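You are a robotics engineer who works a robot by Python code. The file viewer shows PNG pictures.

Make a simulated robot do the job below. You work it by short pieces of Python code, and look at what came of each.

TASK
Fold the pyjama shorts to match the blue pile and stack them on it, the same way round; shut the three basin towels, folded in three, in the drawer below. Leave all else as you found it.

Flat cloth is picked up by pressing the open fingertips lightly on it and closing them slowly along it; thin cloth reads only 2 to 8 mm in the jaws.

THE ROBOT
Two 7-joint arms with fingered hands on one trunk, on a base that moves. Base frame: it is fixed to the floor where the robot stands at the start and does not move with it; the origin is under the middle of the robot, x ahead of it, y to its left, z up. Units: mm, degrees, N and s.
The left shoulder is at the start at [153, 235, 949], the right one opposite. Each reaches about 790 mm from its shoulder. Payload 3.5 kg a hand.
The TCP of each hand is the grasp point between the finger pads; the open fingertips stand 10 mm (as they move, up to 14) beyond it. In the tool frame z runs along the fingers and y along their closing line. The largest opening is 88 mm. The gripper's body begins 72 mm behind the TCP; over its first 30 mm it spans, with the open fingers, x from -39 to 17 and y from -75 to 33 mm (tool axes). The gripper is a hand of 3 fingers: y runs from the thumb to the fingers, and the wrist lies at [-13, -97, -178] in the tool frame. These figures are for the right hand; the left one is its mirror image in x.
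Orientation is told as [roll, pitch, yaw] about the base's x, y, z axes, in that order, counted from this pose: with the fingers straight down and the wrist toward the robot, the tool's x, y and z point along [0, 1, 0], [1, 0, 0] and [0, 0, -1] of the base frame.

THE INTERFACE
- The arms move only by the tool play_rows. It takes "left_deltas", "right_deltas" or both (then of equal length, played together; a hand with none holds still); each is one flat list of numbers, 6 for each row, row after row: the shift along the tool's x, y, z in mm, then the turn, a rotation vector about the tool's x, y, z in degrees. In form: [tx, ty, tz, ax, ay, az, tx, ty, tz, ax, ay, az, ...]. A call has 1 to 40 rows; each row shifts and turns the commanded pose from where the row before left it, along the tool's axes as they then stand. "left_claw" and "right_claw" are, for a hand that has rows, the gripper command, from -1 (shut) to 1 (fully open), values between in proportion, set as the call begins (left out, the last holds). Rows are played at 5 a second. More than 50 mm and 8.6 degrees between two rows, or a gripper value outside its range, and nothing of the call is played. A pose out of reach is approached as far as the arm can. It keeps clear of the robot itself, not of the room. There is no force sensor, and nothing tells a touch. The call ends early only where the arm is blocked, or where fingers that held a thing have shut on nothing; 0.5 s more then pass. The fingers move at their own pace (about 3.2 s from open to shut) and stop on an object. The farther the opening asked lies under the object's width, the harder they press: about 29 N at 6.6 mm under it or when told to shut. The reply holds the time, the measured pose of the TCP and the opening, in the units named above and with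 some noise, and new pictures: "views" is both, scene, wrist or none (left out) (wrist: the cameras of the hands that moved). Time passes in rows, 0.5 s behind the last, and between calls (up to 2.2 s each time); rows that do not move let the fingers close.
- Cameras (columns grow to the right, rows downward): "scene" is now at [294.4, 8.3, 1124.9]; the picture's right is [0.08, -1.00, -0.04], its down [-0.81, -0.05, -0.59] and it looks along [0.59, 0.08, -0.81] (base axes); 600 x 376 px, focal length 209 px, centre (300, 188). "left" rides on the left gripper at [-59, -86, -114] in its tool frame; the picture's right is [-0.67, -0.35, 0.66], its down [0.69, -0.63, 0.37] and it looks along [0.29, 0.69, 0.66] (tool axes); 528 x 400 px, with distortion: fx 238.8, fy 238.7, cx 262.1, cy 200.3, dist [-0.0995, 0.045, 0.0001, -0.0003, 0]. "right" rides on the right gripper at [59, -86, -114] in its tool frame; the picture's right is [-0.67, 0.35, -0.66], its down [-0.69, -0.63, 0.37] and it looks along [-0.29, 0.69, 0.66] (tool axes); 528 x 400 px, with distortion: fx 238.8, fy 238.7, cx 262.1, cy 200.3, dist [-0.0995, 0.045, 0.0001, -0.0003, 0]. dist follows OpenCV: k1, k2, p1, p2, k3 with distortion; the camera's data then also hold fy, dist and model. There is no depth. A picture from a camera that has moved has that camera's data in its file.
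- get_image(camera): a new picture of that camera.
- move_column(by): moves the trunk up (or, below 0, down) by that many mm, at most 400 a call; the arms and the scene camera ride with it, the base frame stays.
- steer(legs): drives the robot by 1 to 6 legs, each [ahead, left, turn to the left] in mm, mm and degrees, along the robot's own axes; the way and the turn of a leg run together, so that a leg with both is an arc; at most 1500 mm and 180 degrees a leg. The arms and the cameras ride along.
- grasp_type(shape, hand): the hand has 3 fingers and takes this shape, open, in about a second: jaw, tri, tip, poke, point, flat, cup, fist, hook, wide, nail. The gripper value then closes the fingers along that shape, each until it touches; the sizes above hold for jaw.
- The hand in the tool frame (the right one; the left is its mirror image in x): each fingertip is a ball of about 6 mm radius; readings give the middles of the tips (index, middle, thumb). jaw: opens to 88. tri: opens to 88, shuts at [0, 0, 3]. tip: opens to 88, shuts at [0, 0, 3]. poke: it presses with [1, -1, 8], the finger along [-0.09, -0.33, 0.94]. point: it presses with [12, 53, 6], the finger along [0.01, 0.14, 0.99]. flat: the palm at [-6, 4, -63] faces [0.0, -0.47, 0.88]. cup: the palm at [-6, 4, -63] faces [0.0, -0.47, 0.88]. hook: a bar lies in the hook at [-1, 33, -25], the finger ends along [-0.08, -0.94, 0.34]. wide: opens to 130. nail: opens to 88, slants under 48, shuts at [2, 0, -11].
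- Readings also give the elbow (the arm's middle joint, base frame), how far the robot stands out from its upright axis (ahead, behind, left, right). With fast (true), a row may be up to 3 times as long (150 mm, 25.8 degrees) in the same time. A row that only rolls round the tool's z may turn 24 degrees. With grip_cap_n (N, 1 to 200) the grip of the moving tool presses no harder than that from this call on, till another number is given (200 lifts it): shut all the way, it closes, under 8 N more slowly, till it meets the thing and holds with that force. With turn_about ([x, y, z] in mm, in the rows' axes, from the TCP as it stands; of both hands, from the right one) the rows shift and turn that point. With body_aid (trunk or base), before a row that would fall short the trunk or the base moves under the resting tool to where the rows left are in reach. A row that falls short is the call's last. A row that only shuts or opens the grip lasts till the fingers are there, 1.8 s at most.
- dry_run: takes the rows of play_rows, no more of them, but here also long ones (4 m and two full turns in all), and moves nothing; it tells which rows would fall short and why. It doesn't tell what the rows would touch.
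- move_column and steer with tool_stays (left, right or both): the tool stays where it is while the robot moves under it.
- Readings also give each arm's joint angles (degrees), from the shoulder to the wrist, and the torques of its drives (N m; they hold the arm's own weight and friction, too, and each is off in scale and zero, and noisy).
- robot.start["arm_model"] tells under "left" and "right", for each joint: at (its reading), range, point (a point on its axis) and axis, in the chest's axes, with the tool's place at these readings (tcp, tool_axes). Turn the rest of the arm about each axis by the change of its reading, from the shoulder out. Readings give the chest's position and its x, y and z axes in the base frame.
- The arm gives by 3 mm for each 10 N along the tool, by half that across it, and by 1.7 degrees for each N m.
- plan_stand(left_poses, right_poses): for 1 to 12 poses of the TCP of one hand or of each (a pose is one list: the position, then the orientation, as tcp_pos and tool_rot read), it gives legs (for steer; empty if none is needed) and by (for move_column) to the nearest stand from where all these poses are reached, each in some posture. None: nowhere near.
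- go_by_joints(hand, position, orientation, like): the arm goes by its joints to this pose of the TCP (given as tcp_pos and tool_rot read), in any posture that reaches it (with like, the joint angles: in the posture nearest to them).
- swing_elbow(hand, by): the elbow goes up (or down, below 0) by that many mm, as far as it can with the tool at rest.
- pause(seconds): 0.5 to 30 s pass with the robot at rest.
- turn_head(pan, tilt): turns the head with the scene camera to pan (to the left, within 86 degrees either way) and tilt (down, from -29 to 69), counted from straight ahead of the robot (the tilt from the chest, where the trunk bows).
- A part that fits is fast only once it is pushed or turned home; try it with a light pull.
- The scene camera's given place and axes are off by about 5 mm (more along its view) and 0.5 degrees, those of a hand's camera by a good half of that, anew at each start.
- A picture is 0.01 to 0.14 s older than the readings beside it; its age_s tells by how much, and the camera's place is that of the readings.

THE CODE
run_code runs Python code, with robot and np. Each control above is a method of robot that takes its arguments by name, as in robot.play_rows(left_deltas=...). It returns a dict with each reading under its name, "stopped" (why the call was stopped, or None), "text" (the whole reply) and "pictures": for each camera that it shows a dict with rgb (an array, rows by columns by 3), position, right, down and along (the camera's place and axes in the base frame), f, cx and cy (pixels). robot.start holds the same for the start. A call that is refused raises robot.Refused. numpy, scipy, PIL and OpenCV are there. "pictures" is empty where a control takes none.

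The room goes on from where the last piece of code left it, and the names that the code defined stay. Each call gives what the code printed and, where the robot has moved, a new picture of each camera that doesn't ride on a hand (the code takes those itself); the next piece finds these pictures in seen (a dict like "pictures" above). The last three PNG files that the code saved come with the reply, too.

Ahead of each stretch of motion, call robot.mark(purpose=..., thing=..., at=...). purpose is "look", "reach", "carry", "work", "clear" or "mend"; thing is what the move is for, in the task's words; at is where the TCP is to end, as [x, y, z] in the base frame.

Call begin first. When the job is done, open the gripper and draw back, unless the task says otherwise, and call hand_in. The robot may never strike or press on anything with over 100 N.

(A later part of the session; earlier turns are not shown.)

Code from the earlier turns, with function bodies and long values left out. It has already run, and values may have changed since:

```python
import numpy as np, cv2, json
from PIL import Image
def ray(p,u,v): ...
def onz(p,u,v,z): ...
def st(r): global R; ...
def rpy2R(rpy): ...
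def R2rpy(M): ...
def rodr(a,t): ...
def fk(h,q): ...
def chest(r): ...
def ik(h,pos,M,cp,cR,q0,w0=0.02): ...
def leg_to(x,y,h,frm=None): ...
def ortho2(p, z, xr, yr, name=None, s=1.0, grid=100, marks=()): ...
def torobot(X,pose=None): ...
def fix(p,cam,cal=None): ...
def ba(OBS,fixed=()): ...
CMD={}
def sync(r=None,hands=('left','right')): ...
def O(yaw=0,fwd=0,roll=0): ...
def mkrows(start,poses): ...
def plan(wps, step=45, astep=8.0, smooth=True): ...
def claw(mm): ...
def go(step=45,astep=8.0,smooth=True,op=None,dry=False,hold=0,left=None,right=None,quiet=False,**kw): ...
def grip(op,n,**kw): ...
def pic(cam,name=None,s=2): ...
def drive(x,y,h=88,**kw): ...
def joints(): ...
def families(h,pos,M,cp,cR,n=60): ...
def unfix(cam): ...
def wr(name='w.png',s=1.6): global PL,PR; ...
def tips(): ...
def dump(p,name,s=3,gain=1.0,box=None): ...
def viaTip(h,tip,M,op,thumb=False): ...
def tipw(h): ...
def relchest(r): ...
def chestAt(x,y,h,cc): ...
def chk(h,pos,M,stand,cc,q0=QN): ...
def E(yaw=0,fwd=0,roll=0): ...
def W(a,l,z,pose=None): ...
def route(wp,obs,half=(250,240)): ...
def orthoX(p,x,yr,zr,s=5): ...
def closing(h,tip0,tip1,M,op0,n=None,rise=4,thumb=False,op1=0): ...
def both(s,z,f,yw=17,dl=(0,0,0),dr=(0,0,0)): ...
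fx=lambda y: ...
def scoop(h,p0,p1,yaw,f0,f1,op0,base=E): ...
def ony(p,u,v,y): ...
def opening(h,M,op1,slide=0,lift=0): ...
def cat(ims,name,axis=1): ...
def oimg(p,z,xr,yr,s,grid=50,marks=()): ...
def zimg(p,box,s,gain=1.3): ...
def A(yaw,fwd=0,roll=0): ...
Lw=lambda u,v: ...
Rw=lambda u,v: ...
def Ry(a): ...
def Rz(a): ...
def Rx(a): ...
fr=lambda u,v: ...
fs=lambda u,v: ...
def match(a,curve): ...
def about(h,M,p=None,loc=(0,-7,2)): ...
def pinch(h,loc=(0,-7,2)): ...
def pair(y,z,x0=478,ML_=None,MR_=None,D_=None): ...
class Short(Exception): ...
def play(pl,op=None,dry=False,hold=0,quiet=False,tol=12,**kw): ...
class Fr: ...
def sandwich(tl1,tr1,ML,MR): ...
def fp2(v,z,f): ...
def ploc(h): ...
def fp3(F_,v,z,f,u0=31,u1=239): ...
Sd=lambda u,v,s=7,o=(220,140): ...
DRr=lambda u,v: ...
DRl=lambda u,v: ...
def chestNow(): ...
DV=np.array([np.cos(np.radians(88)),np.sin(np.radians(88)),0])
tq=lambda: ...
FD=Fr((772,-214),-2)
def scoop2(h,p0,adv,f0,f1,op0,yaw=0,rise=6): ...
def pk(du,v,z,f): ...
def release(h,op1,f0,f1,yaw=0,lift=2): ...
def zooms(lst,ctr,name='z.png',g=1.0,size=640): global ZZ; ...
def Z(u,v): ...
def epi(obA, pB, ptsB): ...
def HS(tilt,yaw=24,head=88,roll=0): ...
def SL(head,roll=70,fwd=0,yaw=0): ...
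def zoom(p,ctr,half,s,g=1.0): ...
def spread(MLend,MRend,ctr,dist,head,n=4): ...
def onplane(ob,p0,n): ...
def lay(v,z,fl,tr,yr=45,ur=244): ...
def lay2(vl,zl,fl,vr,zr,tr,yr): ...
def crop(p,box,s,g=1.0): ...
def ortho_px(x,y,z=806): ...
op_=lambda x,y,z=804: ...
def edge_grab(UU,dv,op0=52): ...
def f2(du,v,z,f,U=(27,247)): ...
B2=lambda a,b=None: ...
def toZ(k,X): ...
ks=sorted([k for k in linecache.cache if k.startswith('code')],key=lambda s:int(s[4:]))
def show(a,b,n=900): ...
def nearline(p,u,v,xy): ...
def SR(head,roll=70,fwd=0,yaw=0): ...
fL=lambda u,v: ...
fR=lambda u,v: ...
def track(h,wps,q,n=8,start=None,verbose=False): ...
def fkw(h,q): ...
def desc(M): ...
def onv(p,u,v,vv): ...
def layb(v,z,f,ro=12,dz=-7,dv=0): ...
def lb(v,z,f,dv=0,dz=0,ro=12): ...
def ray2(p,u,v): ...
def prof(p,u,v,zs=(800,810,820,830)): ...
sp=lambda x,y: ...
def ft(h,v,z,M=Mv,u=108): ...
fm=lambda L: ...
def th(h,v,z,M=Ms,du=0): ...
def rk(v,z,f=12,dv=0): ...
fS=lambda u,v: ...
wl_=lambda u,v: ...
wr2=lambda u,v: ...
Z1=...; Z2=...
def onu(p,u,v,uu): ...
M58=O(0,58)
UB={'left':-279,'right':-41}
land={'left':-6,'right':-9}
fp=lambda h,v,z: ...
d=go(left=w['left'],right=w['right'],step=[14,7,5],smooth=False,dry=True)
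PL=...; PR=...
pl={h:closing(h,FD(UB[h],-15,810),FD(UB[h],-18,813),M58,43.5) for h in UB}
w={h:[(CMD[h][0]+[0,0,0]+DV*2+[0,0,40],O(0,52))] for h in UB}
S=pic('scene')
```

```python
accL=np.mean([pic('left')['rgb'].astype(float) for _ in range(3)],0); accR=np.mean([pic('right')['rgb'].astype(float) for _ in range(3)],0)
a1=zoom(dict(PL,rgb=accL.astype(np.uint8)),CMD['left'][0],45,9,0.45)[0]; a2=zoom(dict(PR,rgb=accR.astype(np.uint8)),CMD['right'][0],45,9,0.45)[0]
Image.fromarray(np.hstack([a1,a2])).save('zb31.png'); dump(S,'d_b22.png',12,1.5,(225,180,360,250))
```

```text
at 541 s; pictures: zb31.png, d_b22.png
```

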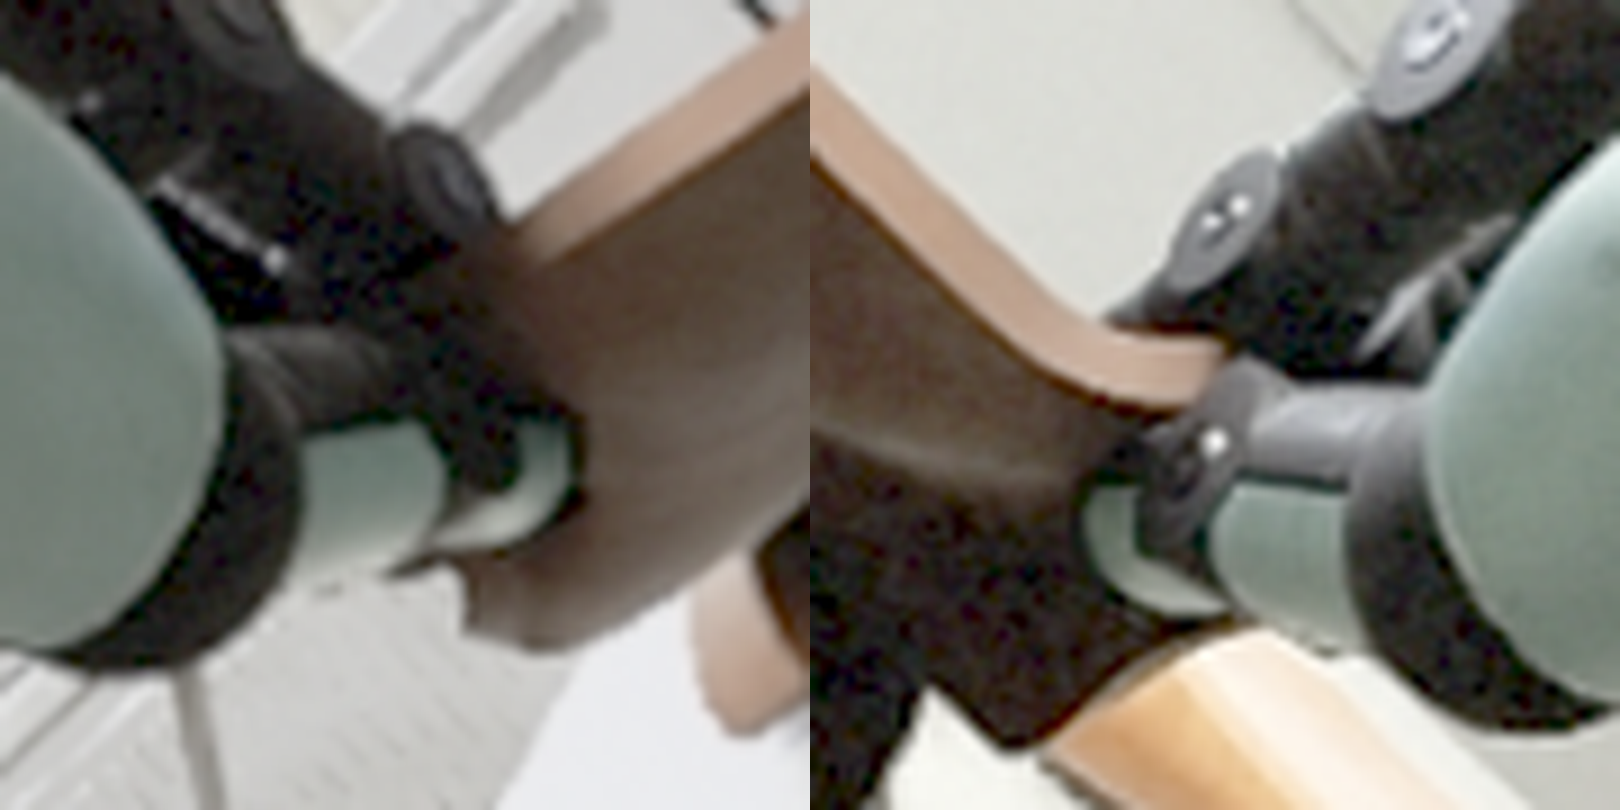

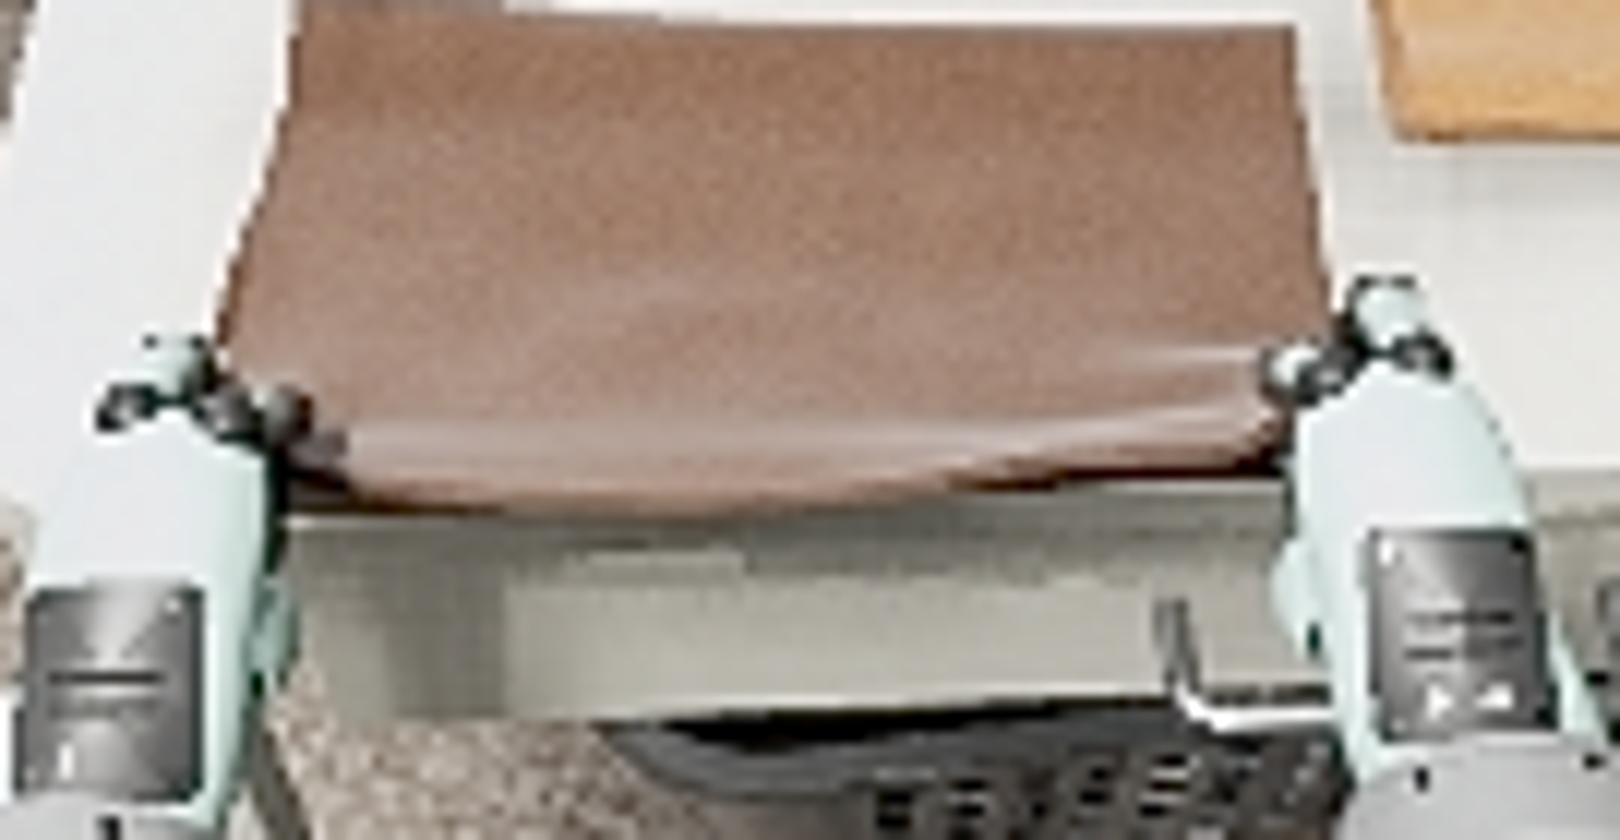

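```python
wr('k1w.png'); S=pic('scene'); dump(S,'k1s.png',2.2,1.2)
print(CMD['left'][0],CMD['right'][0], FD.inv(CMD['left'][0]), FD.inv(CMD['right'][0]))
tips()
def lay2(v,z,f,ro=12,dz=0,uu=(-274,-39)): return (FD(uu[0],v,z+dz),SL(88,ro,f)),(FD(uu[1],v,z),SR(88,ro,f))
W1=[lay2(-8,930,44,4),lay2(10,1060,34,9),lay2(25,1170,28,12),lay2(35,1236,26,12)]
r=go(left=[w[0] for w in W1],right=[w[1] for w in W1],dry=True); print(r['text'][:600] if isinstance(r,dict) else r)
```

```text
[ 494.41 -226.04  849.5 ] [ 728.27 -234.21  849.5 ] [-277.   -21.7  849.5] [-43.  -21.7 849.5]
tips [[-6.0, 2.2, 2.6], [9.0, -2.0, 1.9], [-0.2, -4.6, 1.6]] [[6.4, 3.3, 2.8], [-9.1, 1.6, 2.7], [0.1, -7.8, 3.5]]
DRY 9 every row is in reach
left fingertips at the last pose, as now bent (base frame): [[508.0, -166.0, 1234.0], [493.0, -170.0, 1230.0], [502.0, -173.0, 1231.0]]
right fingertips at the last pose, as now bent (base frame): [[731.0, -173.0, 1235.0], [746.0, -174.0, 1231.0], [735.0, -181.0, 1230.0]]
every row is in reach
left fingertips at the last pose, as now bent (base frame): [[508.0, -166.0, 1234.0], [493.0, -170.0, 1230.0], [502.0, -173.0, 1231.0]]
right fingertips at the last pose, as now bent (base frame): [[731.0, -173.0, 1235.0], [746.0, -174.0, 1231.0], [735.0, -181.0, 1230.0]]
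at 541 s; pictures: scene, k1w.png, k1s.png
```

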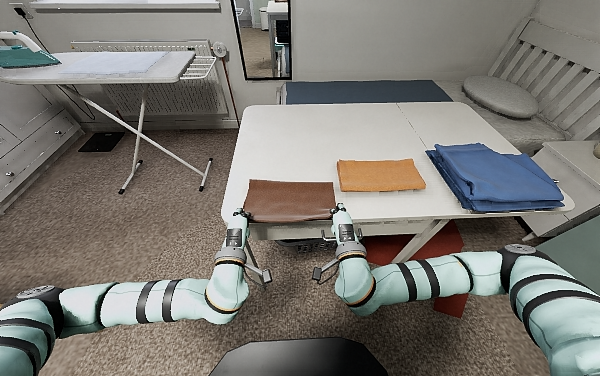

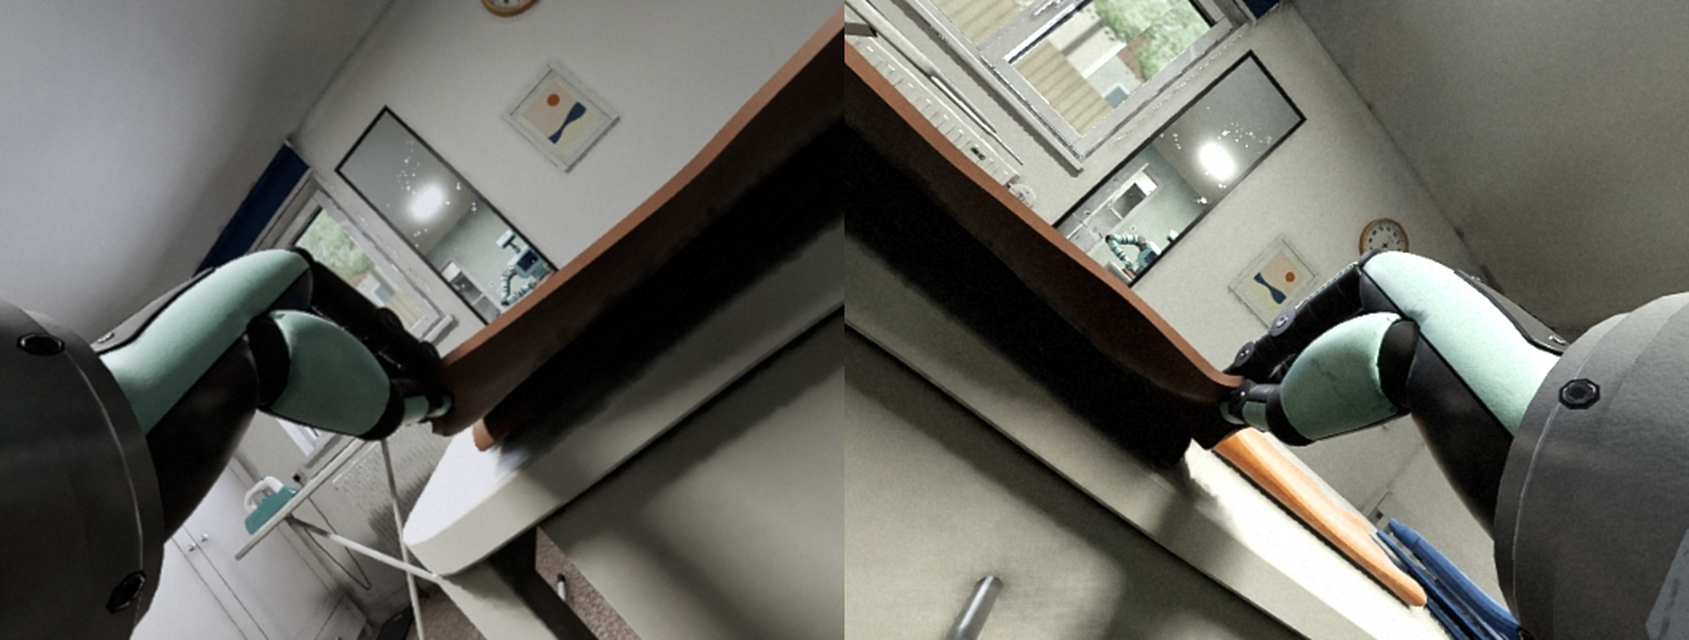

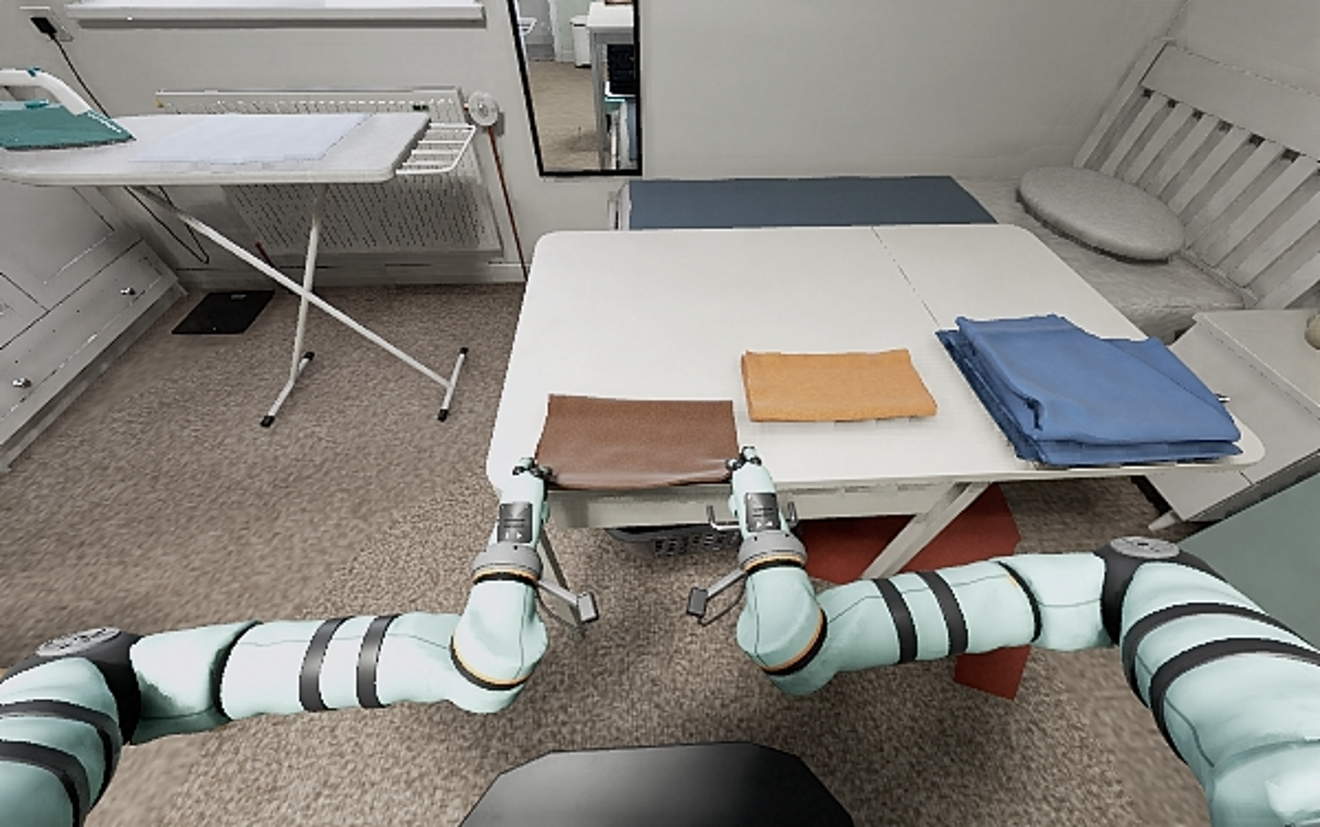

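```python
def lay2(v,z,f,ro=12,dz=0,uu=(-274.5,-40.5)): return (FD(uu[0],v,z+dz),SL(88,ro,f)),(FD(uu[1],v,z),SR(88,ro,f))
W1=[lay2(0,930,44,4),lay2(20,1060,34,9),lay2(28,1160,28,12),lay2(20,1215,26,12)]
robot.mark(purpose='mend',thing='brown basin towel',at=list(W1[-1][1][0].round()))
r=go(left=[w[0] for w in W1],right=[w[1] for w in W1],step=36); st(r); tips(); joints(r) if False else None
wr('k2w.png'); S=pic('scene'); dump(S,'k2s.png',2.2,1.2)
```

```text
t: 543.3 | stopped: None | left_tcp_pos: [500.5, -184.1, 1213.1] | left_tool_rot: [-13.5, -25.6, 94.1] | left_opening: 0.0 | right_tcp_pos: [734.5, -191.2, 1214.8] | right_tool_rot: [13.4, -25.6, 82.2] | right_opening: 0.0 | robot x, y, heading: [597.6, -690.7, 88.0]
t: 543.3 | stopped: None | left_tcp_pos: [500.5, -184.1, 1213.1] | left_tool_rot: [-13.5, -25.6, 94.1] | left_opening: 0.0 | right_tcp_pos: [734.5, -191.2, 1214.8] | right_tool_rot: [13.4, -25.6, 82.2] | right_opening: 0.0 | robot x, y, heading: [597.6, -690.7, 88.0]
tips [[-6.0, 2.2, 2.6], [8.4, -3.5, 2.1], [0.2, -5.0, 1.9]] [[6.4, 3.3, 2.8], [-9.1, 1.6, 2.7], [-0.3, -6.2, 2.5]]
at 544 s; pictures: scene, k2w.png, k2s.png
```

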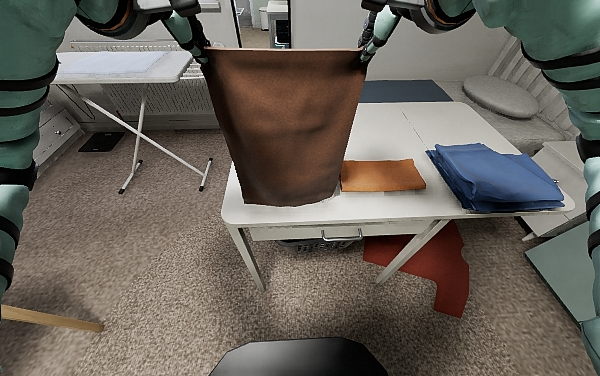

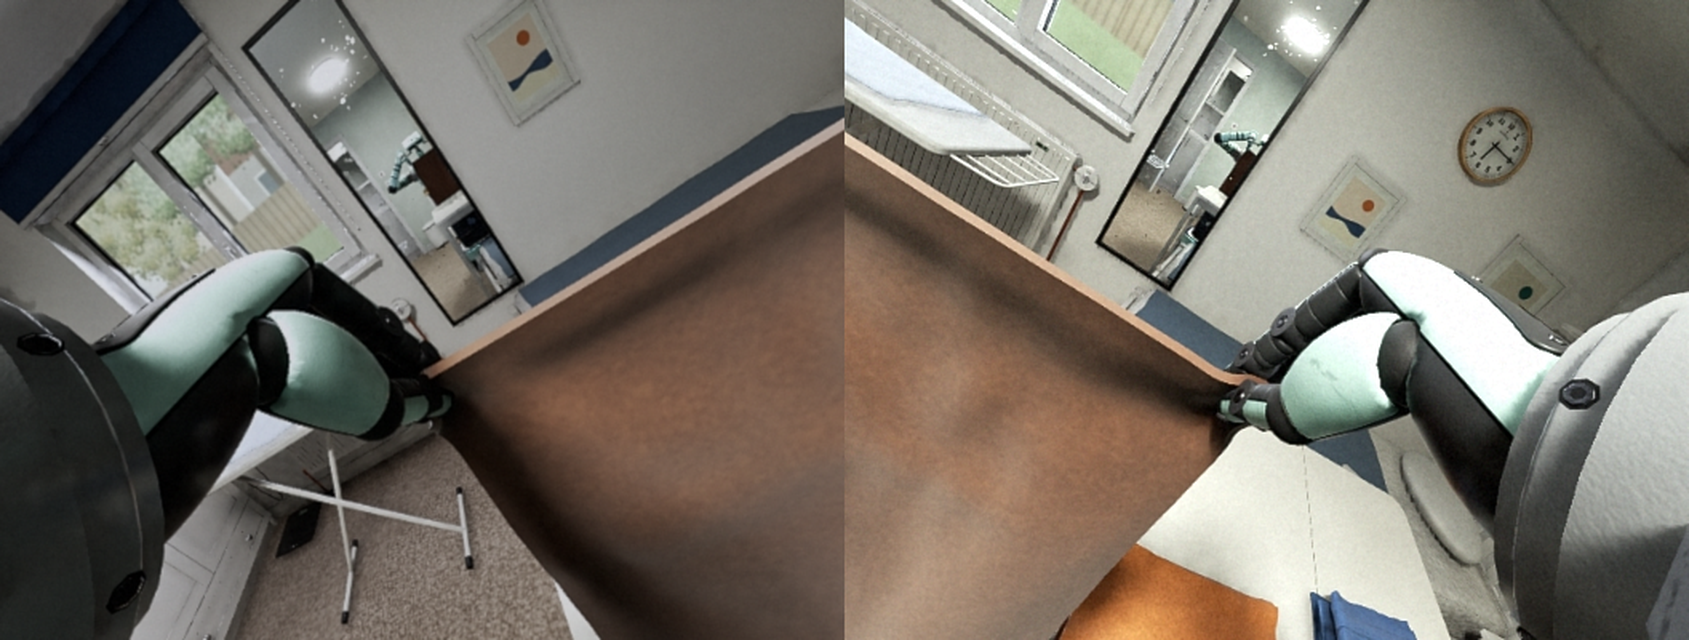

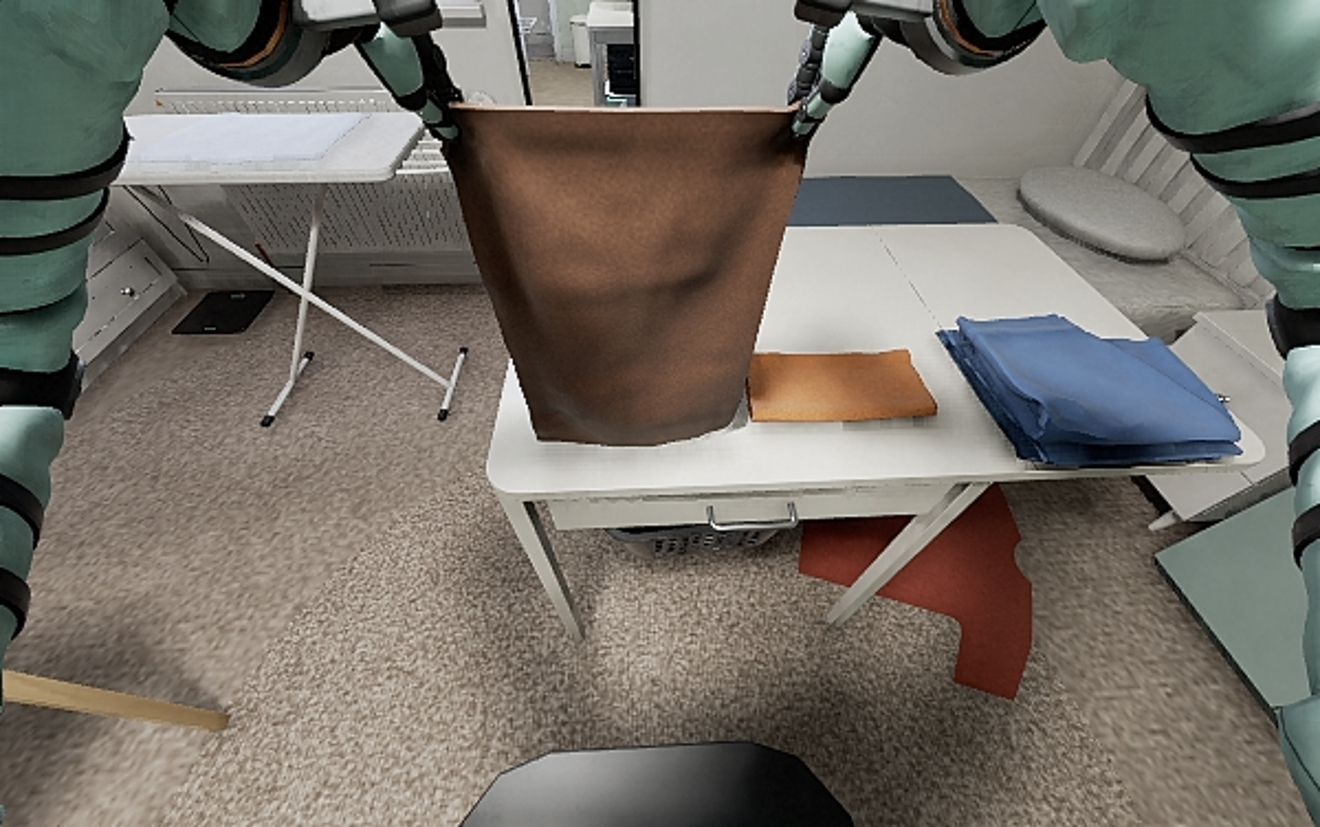

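```python
for z in (815,830,845):
    print(z,[FD.inv(onz(S,np.array(q)/2.2,z)).round() for q in [(538,440),(600,444),(650,445),(700,434),(733,424),(746,395)]])
dump(S,'k2z.png',5,1.3,(215,130,365,230))
```

```text
Traceback (most recent call last):
  File "code248", line 2, in <module>
    print(z,[FD.inv(onz(S,np.array(q)/2.2,z)).round() for q in [(538,440),(600,444),(650,445),(700,434),(733,424),(746,395)]])
                    ~~~^^^^^^^^^^^^^^^^^^^^^
TypeError: onz() missing 1 required positional argument: 'z'
at 544 s; pictures: none, as the robot has not moved
```

```python
for z in (815,830,845):
    print(z,[FD.inv(onz(S,q[0]/2.2,q[1]/2.2,z)).round() for q in [(538,440),(600,444),(650,445),(700,434),(733,424),(746,395)]])
dump(S,'k2z.png',6,1.3,(215,130,365,230))
```

```text
815 [array([-293.,   58.,  815.]), array([-208.,   47.,  815.]), array([-141.,   42.,  815.]), array([-71.,  58., 815.]), array([-23.,  73., 815.]), array([  5., 126., 815.])]
830 [array([-288.,   46.,  830.]), array([-206.,   36.,  830.]), array([-141.,   31.,  830.]), array([-74.,  46., 830.]), array([-27.,  61., 830.]), array([  0., 113., 830.])]
845 [array([-284.,   35.,  845.]), array([-205.,   25.,  845.]), array([-141.,   20.,  845.]), array([-76.,  35., 845.]), array([-30.,  49., 845.]), array([ -4., 100., 845.])]
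at 544 s; pictures: k2z.png
```

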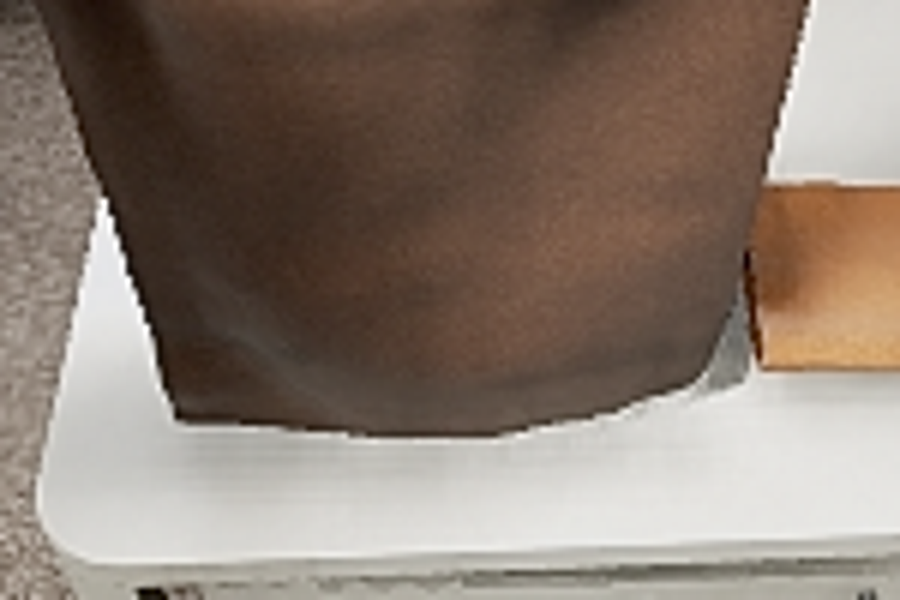

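```python
W2=[lay2(-25,1232,24),lay2(-66,1222,22),lay2(-70,1180,22),lay2(-62,1148,22)]
r=go(left=[w[0] for w in W2],right=[w[1] for w in W2],step=26,dry=True)
robot.mark(purpose='carry',thing='brown basin towel',at=list(W2[-1][1][0].round()))
r=go(left=[w[0] for w in W2],right=[w[1] for w in W2],step=26); tips()
wr('k3w.png'); S=pic('scene'); dump(S,'k3s.png',2.2,1.2)
```

```text
DRY 7 every row is in reach
left fingertips at the last pose, as now bent (base frame): [[504.0, -263.0, 1145.0], [490.0, -267.0, 1141.0], [498.0, -270.0, 1142.0]]
right fingertips at the last pose, as now bent (base frame): [[725.0, -270.0, 1147.0], [741.0, -271.0, 1143.0], [730.0, -278.0, 1143.0]]
t: 548.6 | stopped: None | left_tcp_pos: [498.0, -266.2, 1145.6] | left_tool_rot: [-13.2, -21.7, 93.0] | left_opening: 0.0 | right_tcp_pos: [731.9, -273.8, 1147.6] | right_tool_rot: [13.3, -21.3, 83.1] | right_opening: 0.0 | robot x, y, heading: [597.6, -690.6, 88.0]
tips [[-6.0, 2.2, 2.6], [8.4, -3.5, 2.1], [0.2, -5.0, 1.9]] [[6.4, 3.3, 2.8], [-9.1, 1.6, 2.7], [-0.3, -6.2, 2.5]]
at 550 s; pictures: scene, k3w.png, k3s.png
```

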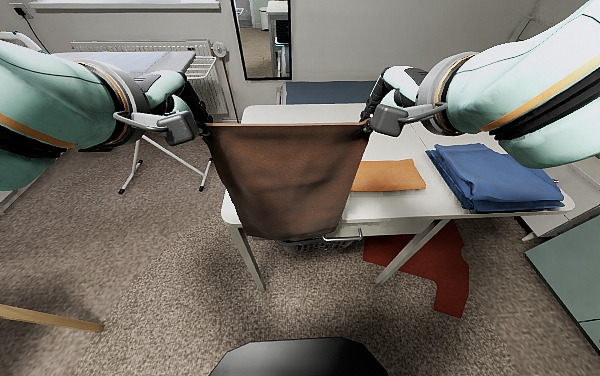

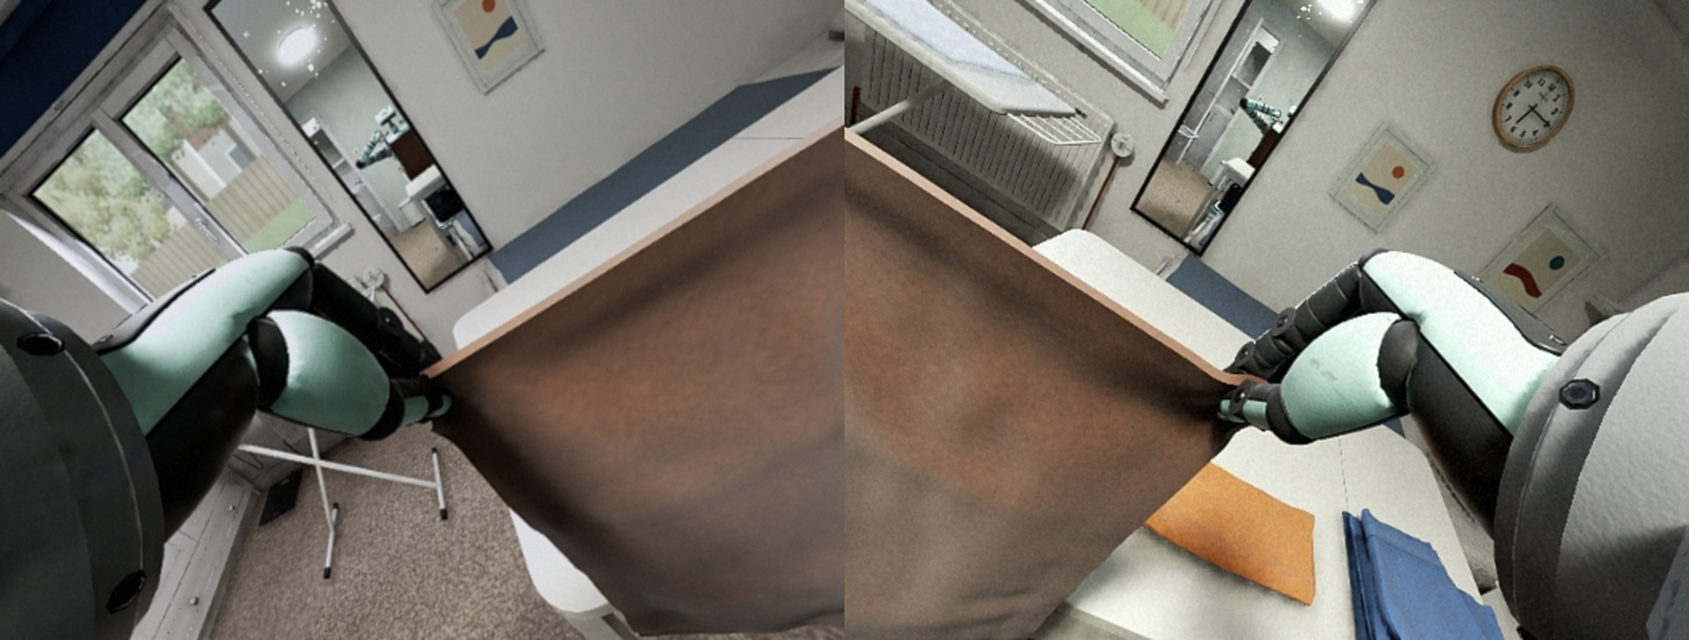

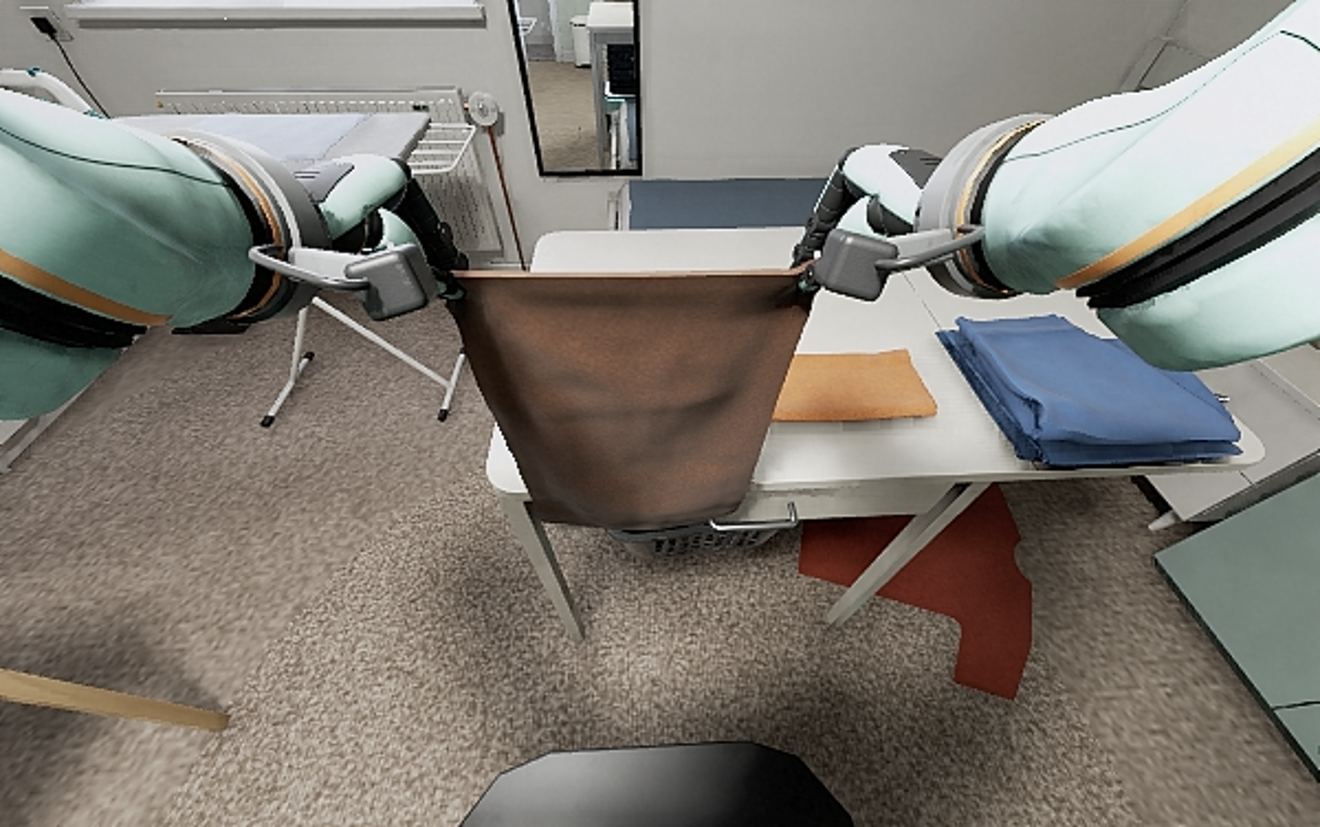

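```python
W3=[lay2(30,1136,22),lay2(120,1086,22),lay2(190,1026,23),lay2(228,986,24)]
r=go(left=[w[0] for w in W3],right=[w[1] for w in W3],step=30,dry=True)
robot.mark(purpose='work',thing='brown basin towel',at=list(W3[-1][1][0].round()))
r=go(left=[w[0] for w in W3],right=[w[1] for w in W3],step=30); tips()
wr('k4w.png'); S=pic('scene'); dump(S,'k4s.png',5,1.2,(190,90,410,260))
```

```text
DRY 12 every row is in reach
left fingertips at the last pose, as now bent (base frame): [[514.0, 27.0, 984.0], [500.0, 23.0, 980.0], [508.0, 22.0, 981.0]]
right fingertips at the last pose, as now bent (base frame): [[735.0, 20.0, 984.0], [751.0, 18.0, 981.0], [740.0, 12.0, 980.0]]
t: 554.9 | stopped: None | left_tcp_pos: [507.7, 24.4, 984.2] | left_tool_rot: [-13.0, -23.6, 93.2] | left_opening: 0.0 | right_tcp_pos: [742.2, 16.3, 985.1] | right_tool_rot: [12.9, -23.5, 82.6] | right_opening: 0.0 | robot x, y, heading: [597.6, -690.6, 88.0]
tips [[-6.0, 2.2, 2.6], [8.4, -3.5, 2.1], [0.2, -5.0, 1.9]] [[6.4, 3.3, 2.8], [-9.1, 1.6, 2.7], [-0.3, -6.2, 2.5]]
at 556 s; pictures: scene, k4w.png, k4s.png
```

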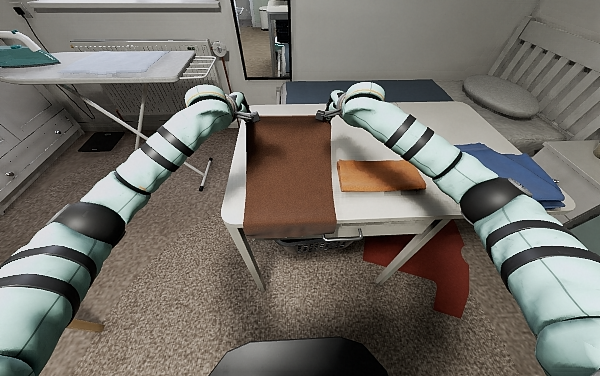

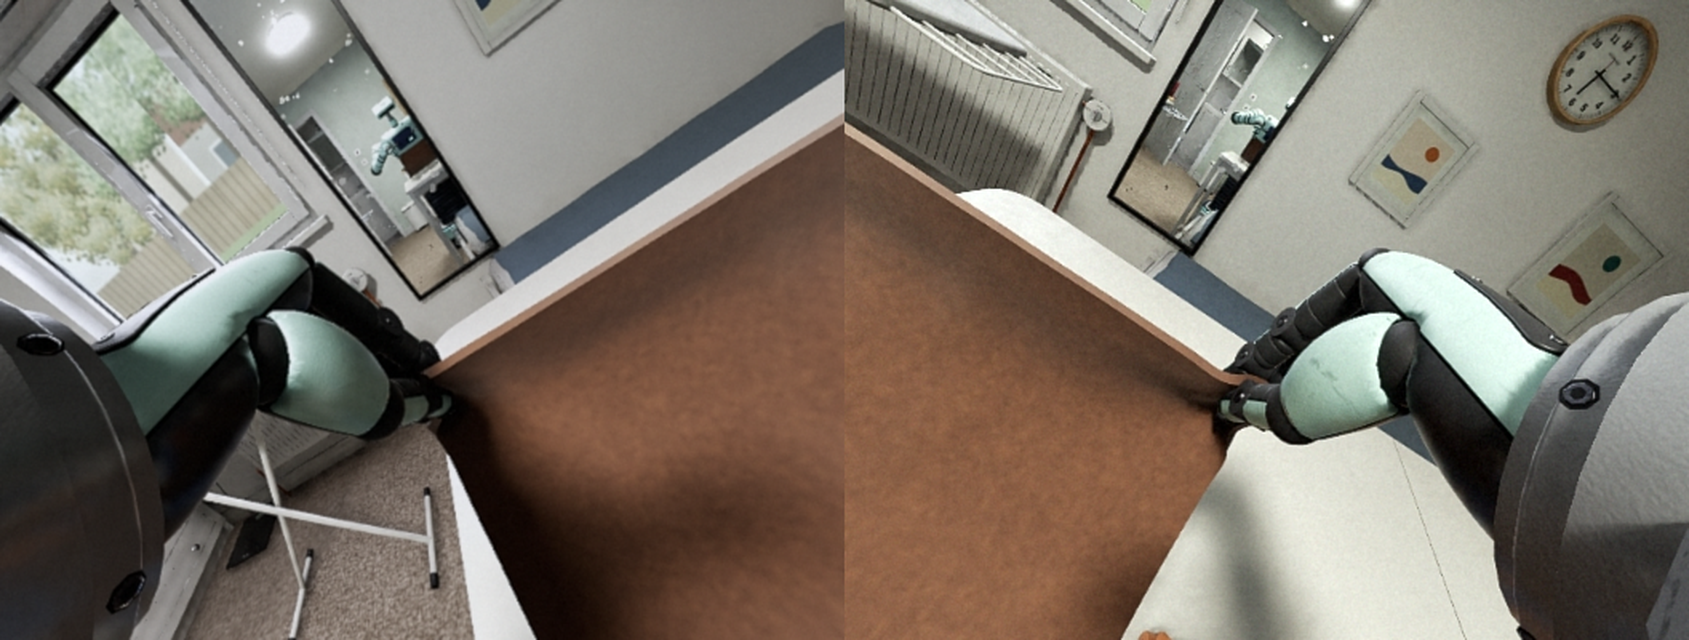

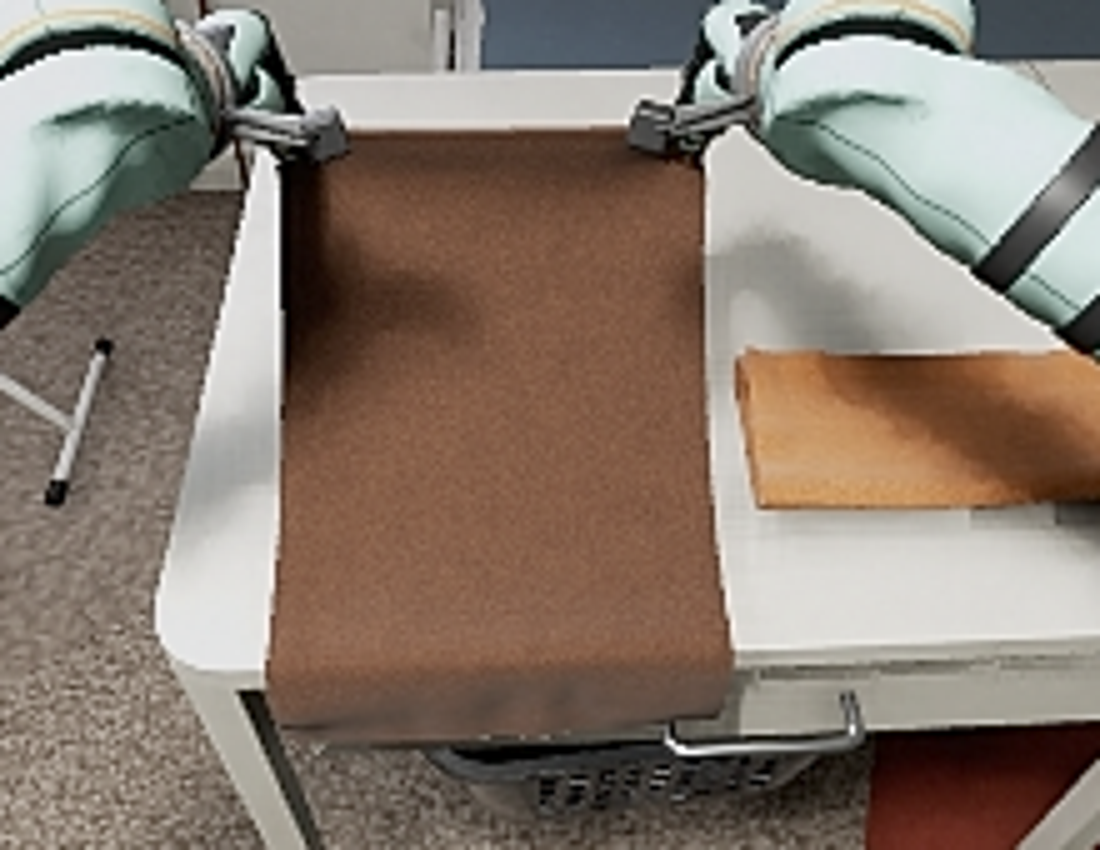

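```python
def zp(x,y,box=(190,90),s=5): return (box[0]+(x+.5)/s-.5, box[1]+(y+.5)/s-.5)
for q in [(275,722),(330,738),(400,745),(500,738),(600,732),(680,722),(724,715)]:
    print(q,[onv(S,*zp(*q),vv).round() for vv in (-16,-26,-36)])
for q in [(267,665),(733,655),(280,560),(718,540)]:
    print(q,FD.inv(onz(S,*zp(*q),803)).round())
dump(S,'k4z.png',10,1.4,(230,205,350,250))
```

```text
(275, 722) [array([-298.,  -16.,  741.]), array([-293.,  -26.,  760.]), array([-288.,  -36.,  779.])]
(330, 738) [array([-269.,  -16.,  717.]), array([-265.,  -26.,  737.]), array([-261.,  -36.,  757.])]
(400, 745) [array([-226.,  -16.,  704.]), array([-224.,  -26.,  724.]), array([-222.,  -36.,  744.])]
(500, 738) [array([-163.,  -16.,  707.]), array([-162.,  -26.,  727.]), array([-162.,  -36.,  747.])]
(600, 732) [array([-99., -16., 709.]), array([-100.,  -26.,  729.]), array([-102.,  -36.,  749.])]
(680, 722) [array([-48., -16., 718.]), array([-52., -26., 738.]), array([-55., -36., 757.])]
(724, 715) [array([-21., -16., 725.]), array([-25., -26., 744.]), array([-30., -36., 764.])]
(267, 665) [-291.  -13.  803.]
(733, 655) [-27. -19. 803.]
(280, 560) [-292.   60.  803.]
(718, 540) [-23.  63. 803.]
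at 556 s; pictures: k4z.png
```

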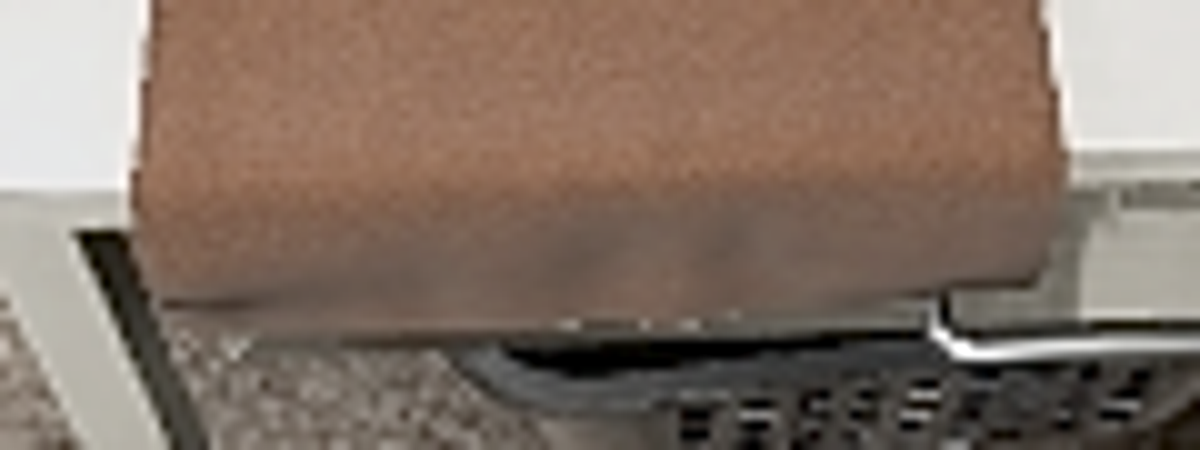

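```python
W3=[lay2(252,978,24)]
r=go(left=[w[0] for w in W3],right=[w[1] for w in W3],step=14); tips()
S=pic('scene'); dump(S,'k5s.png',5,1.2,(190,90,410,260)); dump(S,'k5z.png',10,1.4,(230,205,350,250))
```

```text
t: 556.7 | stopped: None | left_tcp_pos: [508.7, 48.7, 976.1] | left_tool_rot: [-13.1, -23.5, 93.2] | left_opening: 0.0 | right_tcp_pos: [742.6, 41.2, 976.5] | right_tool_rot: [13.0, -23.5, 82.5] | right_opening: 0.0 | robot x, y, heading: [597.6, -690.6, 88.0]
tips [[-6.0, 2.2, 2.6], [8.4, -3.5, 2.1], [0.2, -5.0, 1.9]] [[6.4, 3.3, 2.8], [-9.1, 1.6, 2.7], [-0.3, -6.2, 2.5]]
at 557 s; pictures: scene, k5s.png, k5z.png
```

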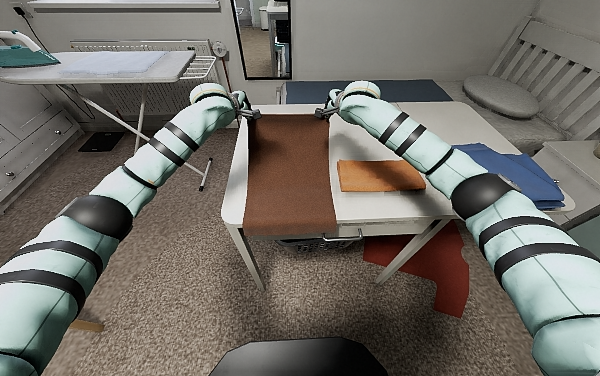

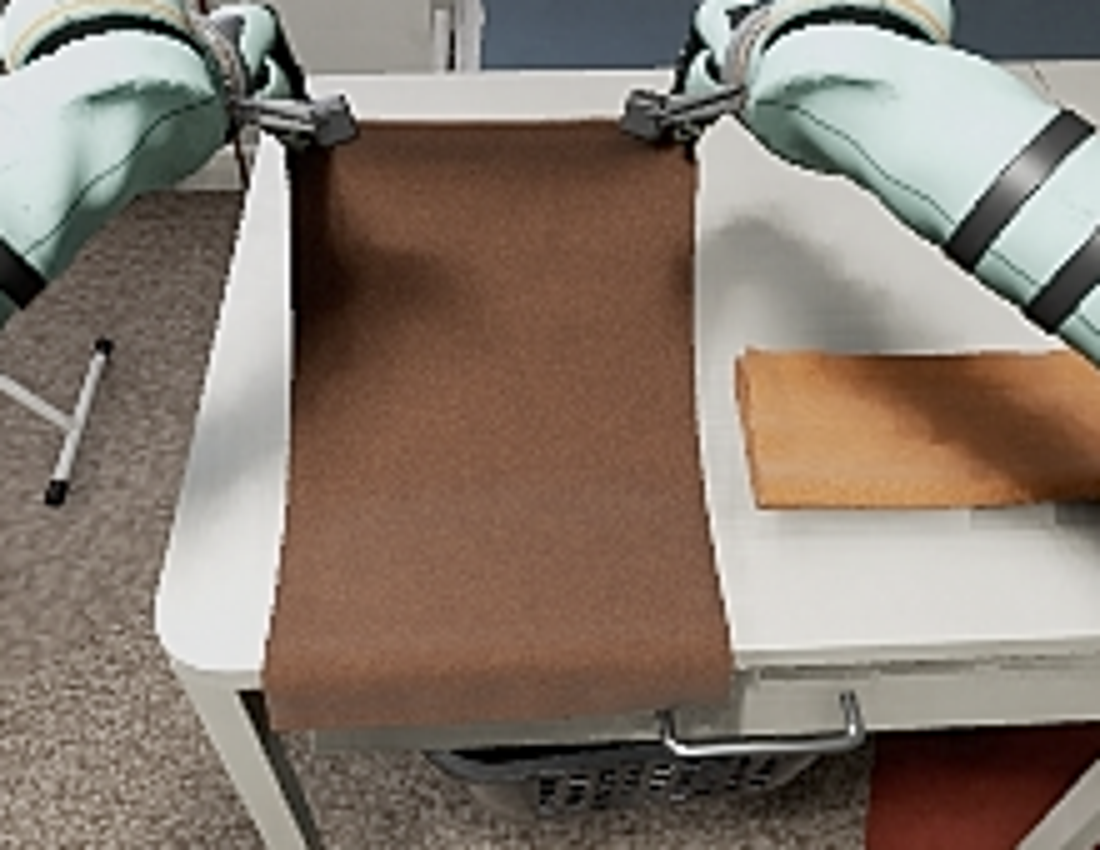

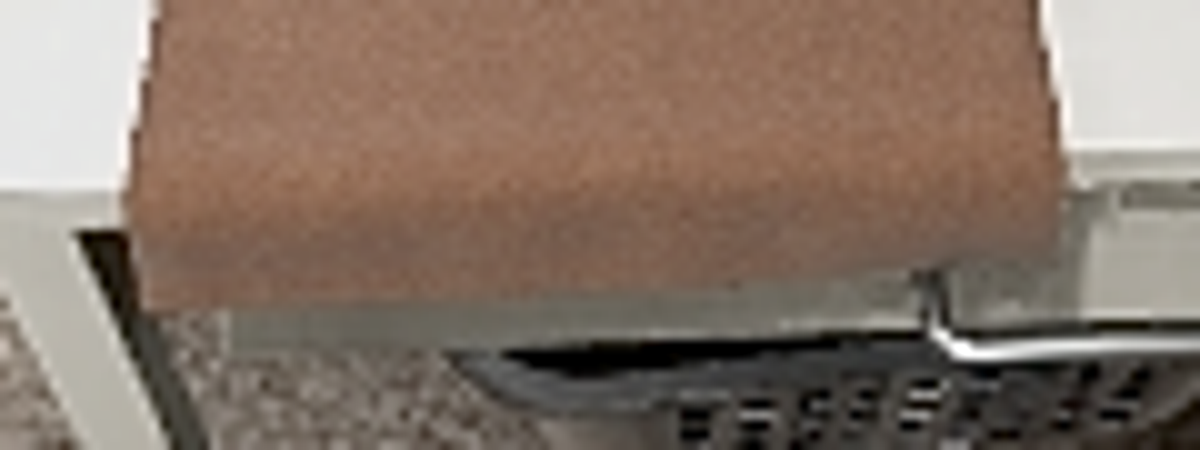

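```python
for q in [(273,730),(400,727),(500,722),(600,715),(728,703)]:
    print(q,[onv(S,*zp(*q),vv).round() for vv in (-26,-32,-38,-44)])
for q in [(265,670),(735,655),(285,560),(715,540)]:
    print(q,FD.inv(onz(S,*zp(*q),803)).round())
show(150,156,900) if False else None
print(len(ks))
```

```text
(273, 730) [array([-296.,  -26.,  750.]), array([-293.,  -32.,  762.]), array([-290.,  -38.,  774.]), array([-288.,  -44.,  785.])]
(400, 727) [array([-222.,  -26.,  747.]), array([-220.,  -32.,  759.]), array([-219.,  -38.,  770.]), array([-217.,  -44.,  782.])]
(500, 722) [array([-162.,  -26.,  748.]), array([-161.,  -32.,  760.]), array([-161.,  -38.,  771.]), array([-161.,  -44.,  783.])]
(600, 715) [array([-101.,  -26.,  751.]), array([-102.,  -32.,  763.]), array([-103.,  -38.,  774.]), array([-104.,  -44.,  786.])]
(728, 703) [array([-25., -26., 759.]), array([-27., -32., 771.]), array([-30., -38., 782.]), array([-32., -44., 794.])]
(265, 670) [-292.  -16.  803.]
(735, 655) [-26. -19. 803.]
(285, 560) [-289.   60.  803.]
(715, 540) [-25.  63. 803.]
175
at 557 s; pictures: none, as the robot has not moved
```

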